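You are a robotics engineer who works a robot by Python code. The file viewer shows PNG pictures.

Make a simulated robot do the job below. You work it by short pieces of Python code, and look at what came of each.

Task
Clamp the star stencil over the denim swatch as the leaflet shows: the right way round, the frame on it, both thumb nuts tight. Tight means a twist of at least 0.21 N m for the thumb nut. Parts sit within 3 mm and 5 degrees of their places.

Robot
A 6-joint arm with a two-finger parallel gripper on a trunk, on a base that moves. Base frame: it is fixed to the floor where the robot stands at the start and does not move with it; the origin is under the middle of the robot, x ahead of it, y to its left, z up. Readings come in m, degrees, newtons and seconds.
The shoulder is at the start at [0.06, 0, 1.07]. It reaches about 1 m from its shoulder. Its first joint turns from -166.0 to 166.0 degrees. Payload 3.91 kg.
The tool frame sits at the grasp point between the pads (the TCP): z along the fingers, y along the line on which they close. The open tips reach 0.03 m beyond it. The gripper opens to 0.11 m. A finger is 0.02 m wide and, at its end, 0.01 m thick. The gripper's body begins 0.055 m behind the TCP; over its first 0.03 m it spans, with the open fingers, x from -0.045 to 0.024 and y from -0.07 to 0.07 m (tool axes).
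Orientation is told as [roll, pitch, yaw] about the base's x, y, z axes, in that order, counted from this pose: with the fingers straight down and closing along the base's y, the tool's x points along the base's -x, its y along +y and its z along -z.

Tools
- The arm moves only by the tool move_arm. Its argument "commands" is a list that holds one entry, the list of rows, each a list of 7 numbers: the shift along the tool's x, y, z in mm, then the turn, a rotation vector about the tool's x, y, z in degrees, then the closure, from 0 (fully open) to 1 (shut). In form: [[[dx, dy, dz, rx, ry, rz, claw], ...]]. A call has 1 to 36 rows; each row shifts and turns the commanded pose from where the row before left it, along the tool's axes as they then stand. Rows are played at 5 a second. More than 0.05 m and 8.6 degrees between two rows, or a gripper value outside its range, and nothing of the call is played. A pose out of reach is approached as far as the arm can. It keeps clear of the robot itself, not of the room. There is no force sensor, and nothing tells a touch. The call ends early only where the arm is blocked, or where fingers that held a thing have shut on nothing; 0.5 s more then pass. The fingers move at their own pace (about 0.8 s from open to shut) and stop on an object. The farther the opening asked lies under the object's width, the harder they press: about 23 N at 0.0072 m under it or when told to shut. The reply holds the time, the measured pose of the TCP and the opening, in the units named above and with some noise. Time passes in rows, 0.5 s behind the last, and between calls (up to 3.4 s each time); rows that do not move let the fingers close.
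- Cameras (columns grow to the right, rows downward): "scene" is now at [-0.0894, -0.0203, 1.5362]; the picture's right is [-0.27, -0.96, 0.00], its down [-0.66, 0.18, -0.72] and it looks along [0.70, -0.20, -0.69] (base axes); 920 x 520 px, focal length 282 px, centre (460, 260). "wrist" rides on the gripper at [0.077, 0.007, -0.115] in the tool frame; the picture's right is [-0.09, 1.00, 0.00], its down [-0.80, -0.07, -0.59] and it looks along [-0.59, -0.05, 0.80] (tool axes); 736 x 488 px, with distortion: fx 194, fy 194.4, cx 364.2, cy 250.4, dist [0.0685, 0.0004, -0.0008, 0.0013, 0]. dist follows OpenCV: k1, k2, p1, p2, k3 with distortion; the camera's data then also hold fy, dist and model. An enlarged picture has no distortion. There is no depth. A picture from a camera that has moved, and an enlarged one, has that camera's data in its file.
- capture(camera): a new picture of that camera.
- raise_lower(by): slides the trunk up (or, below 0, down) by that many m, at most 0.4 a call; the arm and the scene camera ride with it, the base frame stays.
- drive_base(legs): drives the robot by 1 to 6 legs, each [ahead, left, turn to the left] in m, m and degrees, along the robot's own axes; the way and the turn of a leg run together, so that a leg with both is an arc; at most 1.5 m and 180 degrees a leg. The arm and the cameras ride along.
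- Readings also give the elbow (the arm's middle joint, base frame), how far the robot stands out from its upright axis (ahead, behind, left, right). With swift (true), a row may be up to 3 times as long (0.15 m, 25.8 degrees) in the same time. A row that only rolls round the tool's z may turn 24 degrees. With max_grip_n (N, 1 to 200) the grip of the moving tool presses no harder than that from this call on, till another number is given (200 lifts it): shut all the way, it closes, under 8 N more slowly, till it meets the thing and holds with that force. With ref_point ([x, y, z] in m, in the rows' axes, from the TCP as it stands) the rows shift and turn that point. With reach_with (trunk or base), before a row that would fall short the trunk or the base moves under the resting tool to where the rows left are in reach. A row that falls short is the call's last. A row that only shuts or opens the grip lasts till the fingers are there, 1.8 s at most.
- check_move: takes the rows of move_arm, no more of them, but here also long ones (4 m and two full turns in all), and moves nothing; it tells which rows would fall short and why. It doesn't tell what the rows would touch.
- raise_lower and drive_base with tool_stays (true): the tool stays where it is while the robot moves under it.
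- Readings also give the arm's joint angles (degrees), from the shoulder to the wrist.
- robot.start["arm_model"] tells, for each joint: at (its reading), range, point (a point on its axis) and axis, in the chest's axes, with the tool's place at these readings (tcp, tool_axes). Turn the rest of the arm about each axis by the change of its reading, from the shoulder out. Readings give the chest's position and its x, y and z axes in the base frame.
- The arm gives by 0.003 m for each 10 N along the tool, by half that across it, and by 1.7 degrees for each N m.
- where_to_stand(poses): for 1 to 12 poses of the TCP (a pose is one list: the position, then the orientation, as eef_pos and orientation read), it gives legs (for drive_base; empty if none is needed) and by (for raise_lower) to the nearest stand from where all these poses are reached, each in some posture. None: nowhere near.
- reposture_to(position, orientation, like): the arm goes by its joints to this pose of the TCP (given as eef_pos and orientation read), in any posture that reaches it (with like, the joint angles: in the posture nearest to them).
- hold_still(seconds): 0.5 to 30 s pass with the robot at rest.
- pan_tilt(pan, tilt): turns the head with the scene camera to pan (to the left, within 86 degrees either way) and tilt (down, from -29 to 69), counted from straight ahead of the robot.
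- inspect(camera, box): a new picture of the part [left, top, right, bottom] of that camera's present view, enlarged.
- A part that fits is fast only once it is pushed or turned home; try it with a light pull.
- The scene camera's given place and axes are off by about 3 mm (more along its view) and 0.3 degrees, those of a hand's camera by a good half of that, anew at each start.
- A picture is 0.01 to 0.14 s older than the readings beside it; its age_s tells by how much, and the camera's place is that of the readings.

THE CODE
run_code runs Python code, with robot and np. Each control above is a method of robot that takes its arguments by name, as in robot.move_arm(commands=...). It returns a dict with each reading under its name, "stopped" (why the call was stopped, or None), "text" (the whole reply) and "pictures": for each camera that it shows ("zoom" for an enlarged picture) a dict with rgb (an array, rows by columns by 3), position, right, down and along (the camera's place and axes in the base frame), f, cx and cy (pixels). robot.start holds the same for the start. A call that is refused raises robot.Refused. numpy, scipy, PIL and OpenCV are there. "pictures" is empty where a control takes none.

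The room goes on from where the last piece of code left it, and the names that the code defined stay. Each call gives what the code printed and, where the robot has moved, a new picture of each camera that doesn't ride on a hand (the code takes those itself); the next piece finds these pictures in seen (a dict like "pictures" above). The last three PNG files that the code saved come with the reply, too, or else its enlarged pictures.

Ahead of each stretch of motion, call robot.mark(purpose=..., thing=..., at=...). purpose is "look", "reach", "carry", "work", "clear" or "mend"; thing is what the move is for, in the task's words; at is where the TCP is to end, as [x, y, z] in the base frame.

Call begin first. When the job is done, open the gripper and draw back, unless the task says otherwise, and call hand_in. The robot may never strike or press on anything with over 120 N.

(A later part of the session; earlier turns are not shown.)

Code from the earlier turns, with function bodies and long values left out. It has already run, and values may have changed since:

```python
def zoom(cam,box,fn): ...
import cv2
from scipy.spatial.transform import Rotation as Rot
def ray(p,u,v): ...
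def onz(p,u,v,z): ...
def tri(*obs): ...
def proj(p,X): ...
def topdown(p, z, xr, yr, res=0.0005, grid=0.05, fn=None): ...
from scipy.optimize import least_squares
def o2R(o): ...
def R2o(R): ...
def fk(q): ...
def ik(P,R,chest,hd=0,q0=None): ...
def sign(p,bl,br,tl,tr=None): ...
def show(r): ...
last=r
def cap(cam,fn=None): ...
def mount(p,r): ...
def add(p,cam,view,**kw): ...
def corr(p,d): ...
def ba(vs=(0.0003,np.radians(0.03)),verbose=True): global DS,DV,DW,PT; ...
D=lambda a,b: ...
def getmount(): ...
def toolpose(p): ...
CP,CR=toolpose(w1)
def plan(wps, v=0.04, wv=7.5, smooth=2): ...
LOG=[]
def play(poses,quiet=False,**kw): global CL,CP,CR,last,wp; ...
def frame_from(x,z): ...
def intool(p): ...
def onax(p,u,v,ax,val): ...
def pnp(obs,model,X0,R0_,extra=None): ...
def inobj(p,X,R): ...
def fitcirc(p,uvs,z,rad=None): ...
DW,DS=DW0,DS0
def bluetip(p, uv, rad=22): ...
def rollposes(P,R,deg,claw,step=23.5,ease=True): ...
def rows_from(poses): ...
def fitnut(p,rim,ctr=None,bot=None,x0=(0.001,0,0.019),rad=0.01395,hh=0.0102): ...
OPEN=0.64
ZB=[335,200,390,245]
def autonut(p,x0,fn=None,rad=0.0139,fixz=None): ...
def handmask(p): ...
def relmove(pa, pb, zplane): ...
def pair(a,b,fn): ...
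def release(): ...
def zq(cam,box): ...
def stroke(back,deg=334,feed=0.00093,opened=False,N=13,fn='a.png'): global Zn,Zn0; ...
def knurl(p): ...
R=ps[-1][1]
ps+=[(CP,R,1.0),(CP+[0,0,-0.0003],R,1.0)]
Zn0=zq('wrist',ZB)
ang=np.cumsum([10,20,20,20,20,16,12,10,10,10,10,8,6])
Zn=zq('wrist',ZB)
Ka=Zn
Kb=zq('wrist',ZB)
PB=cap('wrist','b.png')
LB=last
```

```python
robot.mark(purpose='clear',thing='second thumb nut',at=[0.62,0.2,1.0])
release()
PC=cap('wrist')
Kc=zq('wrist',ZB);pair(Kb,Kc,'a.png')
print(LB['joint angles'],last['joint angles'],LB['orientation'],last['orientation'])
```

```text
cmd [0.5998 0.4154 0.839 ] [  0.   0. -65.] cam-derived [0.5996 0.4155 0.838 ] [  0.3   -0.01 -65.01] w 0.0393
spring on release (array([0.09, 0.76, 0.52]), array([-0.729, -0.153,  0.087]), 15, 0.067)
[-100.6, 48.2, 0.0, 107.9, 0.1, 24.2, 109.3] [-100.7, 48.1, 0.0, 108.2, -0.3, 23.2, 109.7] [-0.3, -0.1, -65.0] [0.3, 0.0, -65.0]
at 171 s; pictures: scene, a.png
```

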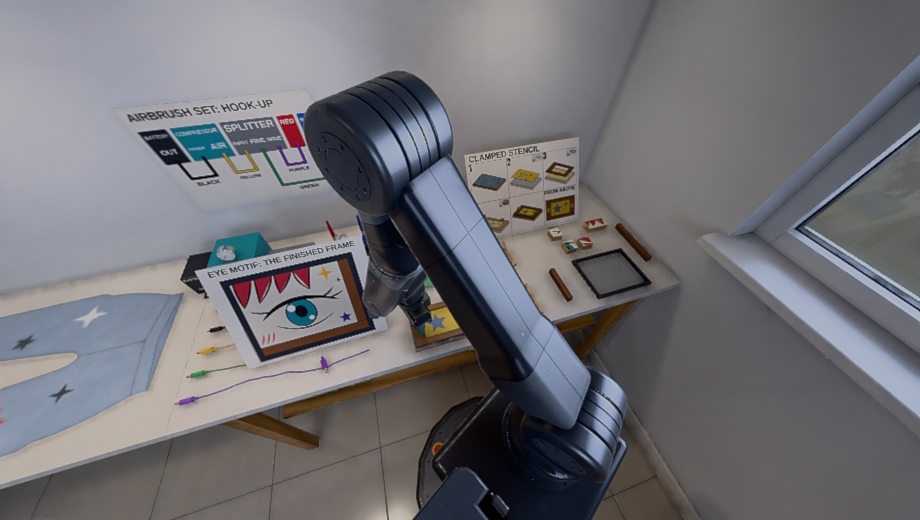

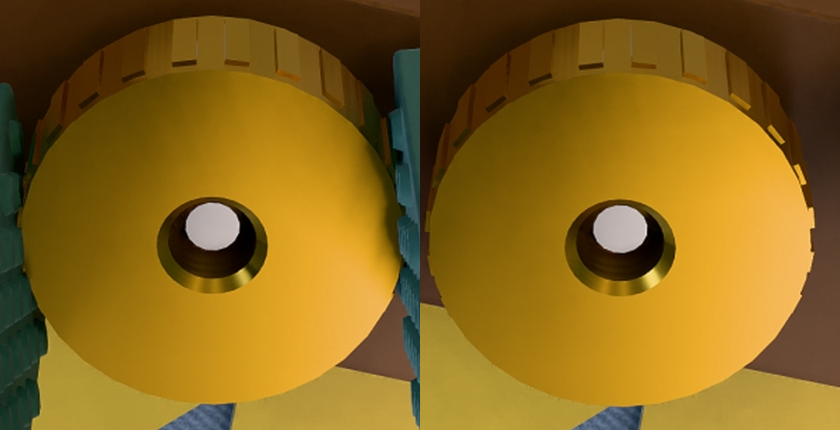

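```python
def relmove2(pa,pb,excl=[]):
    ga,gb=[cv2.cvtColor(np.ascontiguousarray(p['rgb']),cv2.COLOR_RGB2GRAY) for p in(pa,pb)]
    gb=np.clip(gb*(ga.mean()/gb.mean()),0,255).astype(np.uint8)
    m=handmask(pa)
    for poly in excl: cv2.fillPoly(m,[np.array(poly)],0)
    c=cv2.goodFeaturesToTrack(ga,200,0.004,6,mask=m)
    d,ok,_=cv2.calcOpticalFlowPyrLK(ga,gb,c,None,winSize=(13,13),criteria=(3,50,0.001))
    q=intool(pa);P,R=toolpose(pa);X=[];U=[]
    for a,b,o in zip(c[:,0],d[:,0],ok[:,0]):
        x=onax(q,*a,2,P[2]-0.795);w_=P+R@x;s_=w_[0]+0.105*w_[1]
        if not o or 0.545<s_<0.565: continue
        if s_<0.555: x=onax(q,*a,2,P[2]-0.15)
        X.append(x);U.append(b)
    X=np.array(X);U=np.array(U)
    f=lambda y:(proj(q,(X-y[:3])@Rot.from_rotvec(y[3:]).as_matrix())-U).ravel()
    s=least_squares(f,np.zeros(6),x_scale=1e-3,loss='soft_l1',f_scale=0.1)
    return (s.x[:3]*1e3).round(2),np.degrees(s.x[3:]).round(3),len(X),round(float(np.median(np.abs(s.fun))),3)
print(relmove2(PB,PC,[[(0,0),(250,0),(250,118),(0,118)],[(0,215),(90,262),(0,262)],[(460,0),(736,0),(736,100),(450,80)]]))
for c,R_,p,rr in LOG[-48:]:
    P,R=toolpose(p);e1=Rot.from_matrix(R_.T@R).as_rotvec(degrees=True);e2=Rot.from_matrix(R_.T@o2R(rr['orientation'])).as_rotvec(degrees=True)
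    j=rr['joint angles'];yaw=R2o(R_)[2]
    print(rr['time'],round(yaw,1),((e1+e2)/2).round(2),rr['gripper_width'],'j7+yaw',round((j[6]+yaw+180)%360-180,1),'j5',j[4])
```

```text
(array([-0.19,  0.91,  0.19]), array([-0.633,  0.121,  0.058]), 155, 0.468)
50.3 -174.0 [-0.08  0.2   0.24] 0.0265 j7+yaw 22.7 j5 0.0
51.1 -174.0 [-0.16  0.05  0.24] 0.0265 j7+yaw 23.0 j5 -0.1
54.8 -140.0 [0.04 0.2  0.28] 0.0265 j7+yaw 22.1 j5 0.6
55.4 -140.0 [0.14 0.28 0.06] 0.0265 j7+yaw 21.8 j5 0.7
56.3 -140.0 [ 0.11  0.17 -0.11] 0.0265 j7+yaw 21.6 j5 0.7
60.4 -174.0 [-0.14  0.12 -0.22] 0.0398 j7+yaw 22.7 j5 -0.2
62.1 -174.0 [-0.14  0.13 -0.14] 0.0266 j7+yaw 22.8 j5 -0.3
65.7 -140.0 [-0.11 -0.04 -0.05] 0.0266 j7+yaw 22.7 j5 -0.1
66.6 -140.0 [-0.04 -0.11  0.03] 0.0396 j7+yaw 22.8 j5 -0.2
71.6 -170.0 [0.19 0.16 0.12] 0.0267 j7+yaw 22.0 j5 0.4
75.4 -144.0 [ 0.19 -0.07  0.12] 0.0267 j7+yaw 22.0 j5 0.5
76.2 -144.0 [ 0.15 -0.04  0.15] 0.0396 j7+yaw 22.2 j5 0.4
81.3 -170.0 [0.09 0.2  0.05] 0.0266 j7+yaw 22.2 j5 0.3
85.1 -144.0 [ 0.08 -0.18  0.13] 0.0267 j7+yaw 22.4 j5 0.3
85.6 -144.0 [ 0.12 -0.14  0.26] 0.0395 j7+yaw 22.8 j5 0.2
88.0 -64.0 [-0.06 -0.19  0.04] 0.0266 j7+yaw 23.2 j5 -0.6
88.9 -76.0 [-0.16  0.   -0.07] 0.0266 j7+yaw 22.3 j5 0.0
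90.3 -113.0 [-0.01  0.18  0.1 ] 0.0266 j7+yaw 22.0 j5 0.4
91.4 -145.5 [ 0.08 -0.06  0.07] 0.0266 j7+yaw 22.1 j5 0.4
92.1 -145.5 [ 0.09 -0.1   0.16] 0.0397 j7+yaw 22.3 j5 0.3
96.8 -171.5 [ 0.11 -0.17 -0.22] 0.0268 j7+yaw 21.7 j5 0.6
98.6 76.5 [ 0.05 -0.06  0.06] 0.0267 j7+yaw 22.2 j5 0.3
100.3 -35.5 [-0.15 -0.32  0.29] 0.0267 j7+yaw 23.3 j5 -0.6
102.1 -145.5 [ 0.04 -0.29 -0.12] 0.0267 j7+yaw 22.5 j5 -0.1
103.1 -145.5 [ 0.29  0.19 -0.01] 0.0395 j7+yaw 21.1 j5 1.2
107.8 -171.5 [ 0.28 -0.15 -0.06] 0.0265 j7+yaw 21.4 j5 1.0
109.6 76.5 [ 0.11 -0.09 -0.19] 0.0272 j7+yaw 22.3 j5 0.0
110.6 65.5 [ 0.24  0.07 -0.35] 0.0271 j7+yaw 23.0 j5 -0.8
112.4 65.5 [0.26 0.12 0.12] 0.0397 j7+yaw 23.6 j5 -0.8
117.4 18.0 [-0.15  0.04 -0.13] 0.0471 j7+yaw -38.2 j5 0.1
118.4 18.0 [-0.28  0.07 -0.14] 0.0471 j7+yaw -38.2 j5 0.1
119.5 18.0 [-0.15 -0.03 -0.08] 0.0265 j7+yaw -38.2 j5 0.2
126.1 -149.0 [-0.29  0.18  0.31] 0.0265 j7+yaw 45.5 j5 -0.6
127.3 -149.0 [-0.27  0.23  0.28] 0.0265 j7+yaw 45.3 j5 -0.7
127.7 -149.0 [-0.27  0.23  0.27] 0.0265 j7+yaw 45.7 j5 -0.7
129.1 -149.0 [-0.29  0.16  0.28] 0.0265 j7+yaw 45.5 j5 -0.7
133.2 -122.0 [0.13 0.04 0.43] 0.0266 j7+yaw 44.3 j5 0.4
138.5 -147.0 [-0.03  0.14  0.03] 0.0269 j7+yaw 44.5 j5 0.0
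142.5 -122.0 [ 0.12 -0.11  0.29] 0.0267 j7+yaw 44.5 j5 0.2
148.0 -147.0 [0.06 0.08 0.19] 0.0273 j7+yaw 44.4 j5 0.2
151.8 -122.0 [0.23 0.09 0.31] 0.0269 j7+yaw 44.0 j5 0.5
157.3 -147.0 [-0.05 -0.02 -0.  ] 0.0268 j7+yaw 44.3 j5 0.1
161.2 -122.0 [-0.05  0.13  0.5 ] 0.0264 j7+yaw 44.6 j5 0.3
162.0 -122.0 [-0.01  0.04  0.27] 0.0396 j7+yaw 44.4 j5 0.2
166.2 118.0 [ 0.22 -0.04  0.49] 0.0265 j7+yaw 44.7 j5 0.0
169.2 -54.0 [ 0.03 -0.09 -0.08] 0.0267 j7+yaw 44.5 j5 -0.2
170.1 -65.0 [ 0.29 -0.05 -0.03] 0.0273 j7+yaw 44.3 j5 0.1
170.8 -65.0 [-0.3  -0.    0.01] 0.0393 j7+yaw 44.7 j5 -0.3
at 171 s; pictures: none, as the robot has not moved
```

```python
robot.mark(purpose='clear',thing='second thumb nut',at=[0.6,0.22,0.98])
wps=[(CP+[0,0,0.055],CR,0.55),((0.6,0.22,0.98),CR,0.0)]
r=play(plan(wps,v=0.03))
E1=zoom('scene',[398,285,495,355],'a.png')
T2=zoom('scene',[340,200,580,360],'b.png')
topdown(corr(E1,DS),0.80,(0.52,0.70),(0.21,0.46),res=0.0003,grid=0,fn='c.png')
```

```text
{'stopped': None, 'time': 173.8, 'eef_pos': [0.5975, 0.2182, 0.9781], 'orientation': [0.2, 0.2, -65.5], 'gripper_width': 0.1101, 'joint angles': [-72.9, 21.7, 0.0, 116.7, 0.3, 41.4, 81.8], 'robot x, y, heading': [0.2391, 0.2416, -56.3], 'chest position': [0.2433, 0.2403, 1.0696]}
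cmd [0.6  0.22 0.98] [  0.   0. -65.] cam-derived [0.5974 0.2203 0.9798] [  0.16   0.29 -65.35] w 0.1101
at 174 s; pictures: scene, a.png, b.png, c.png
```

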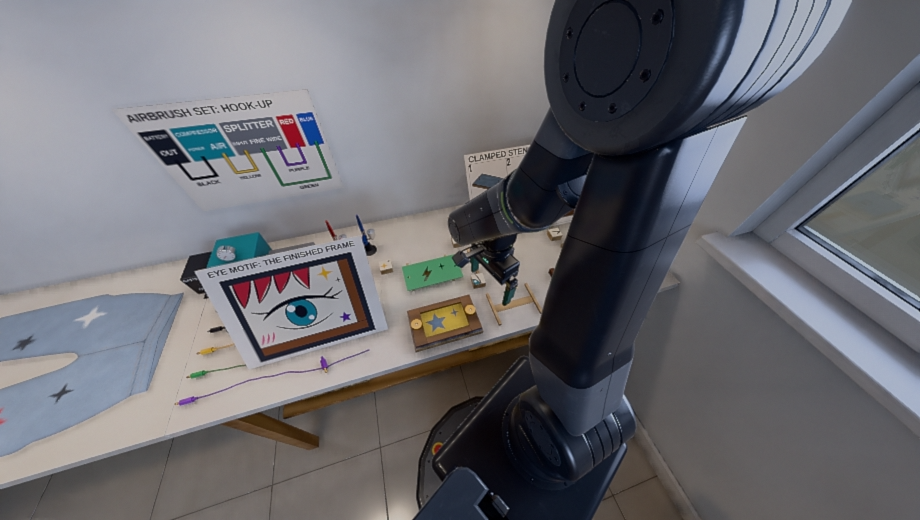

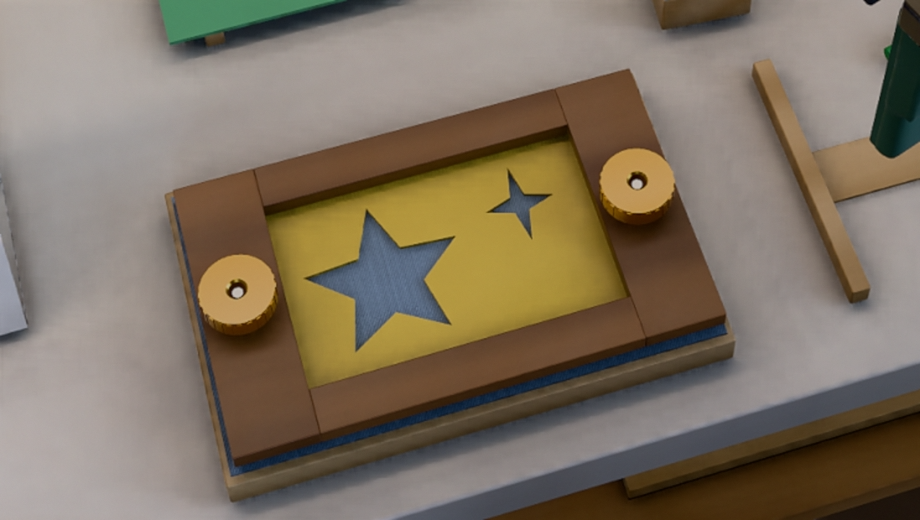

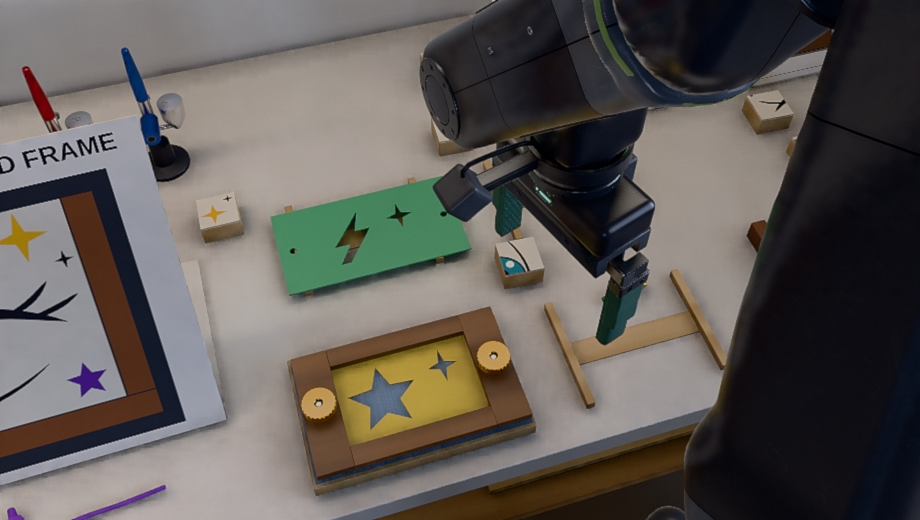

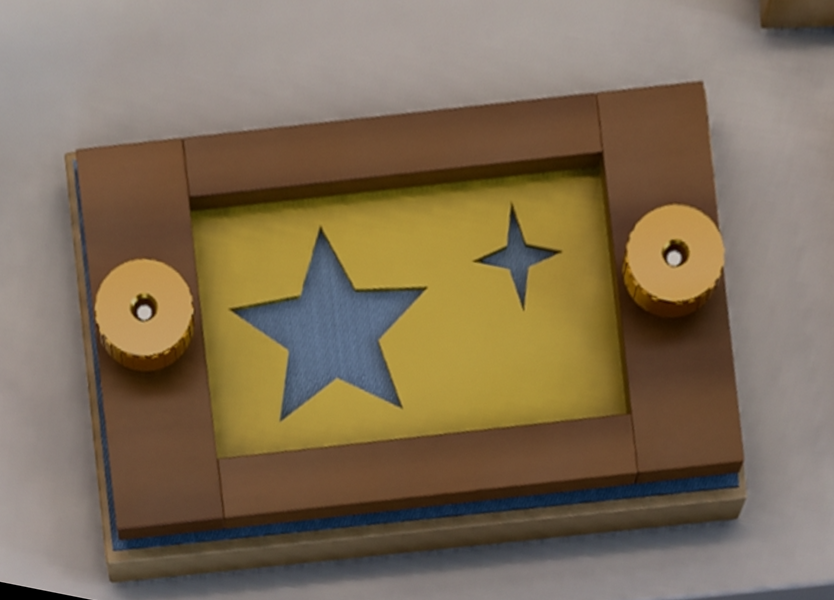

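Request:
hand_in()

```text
Handed in.
```

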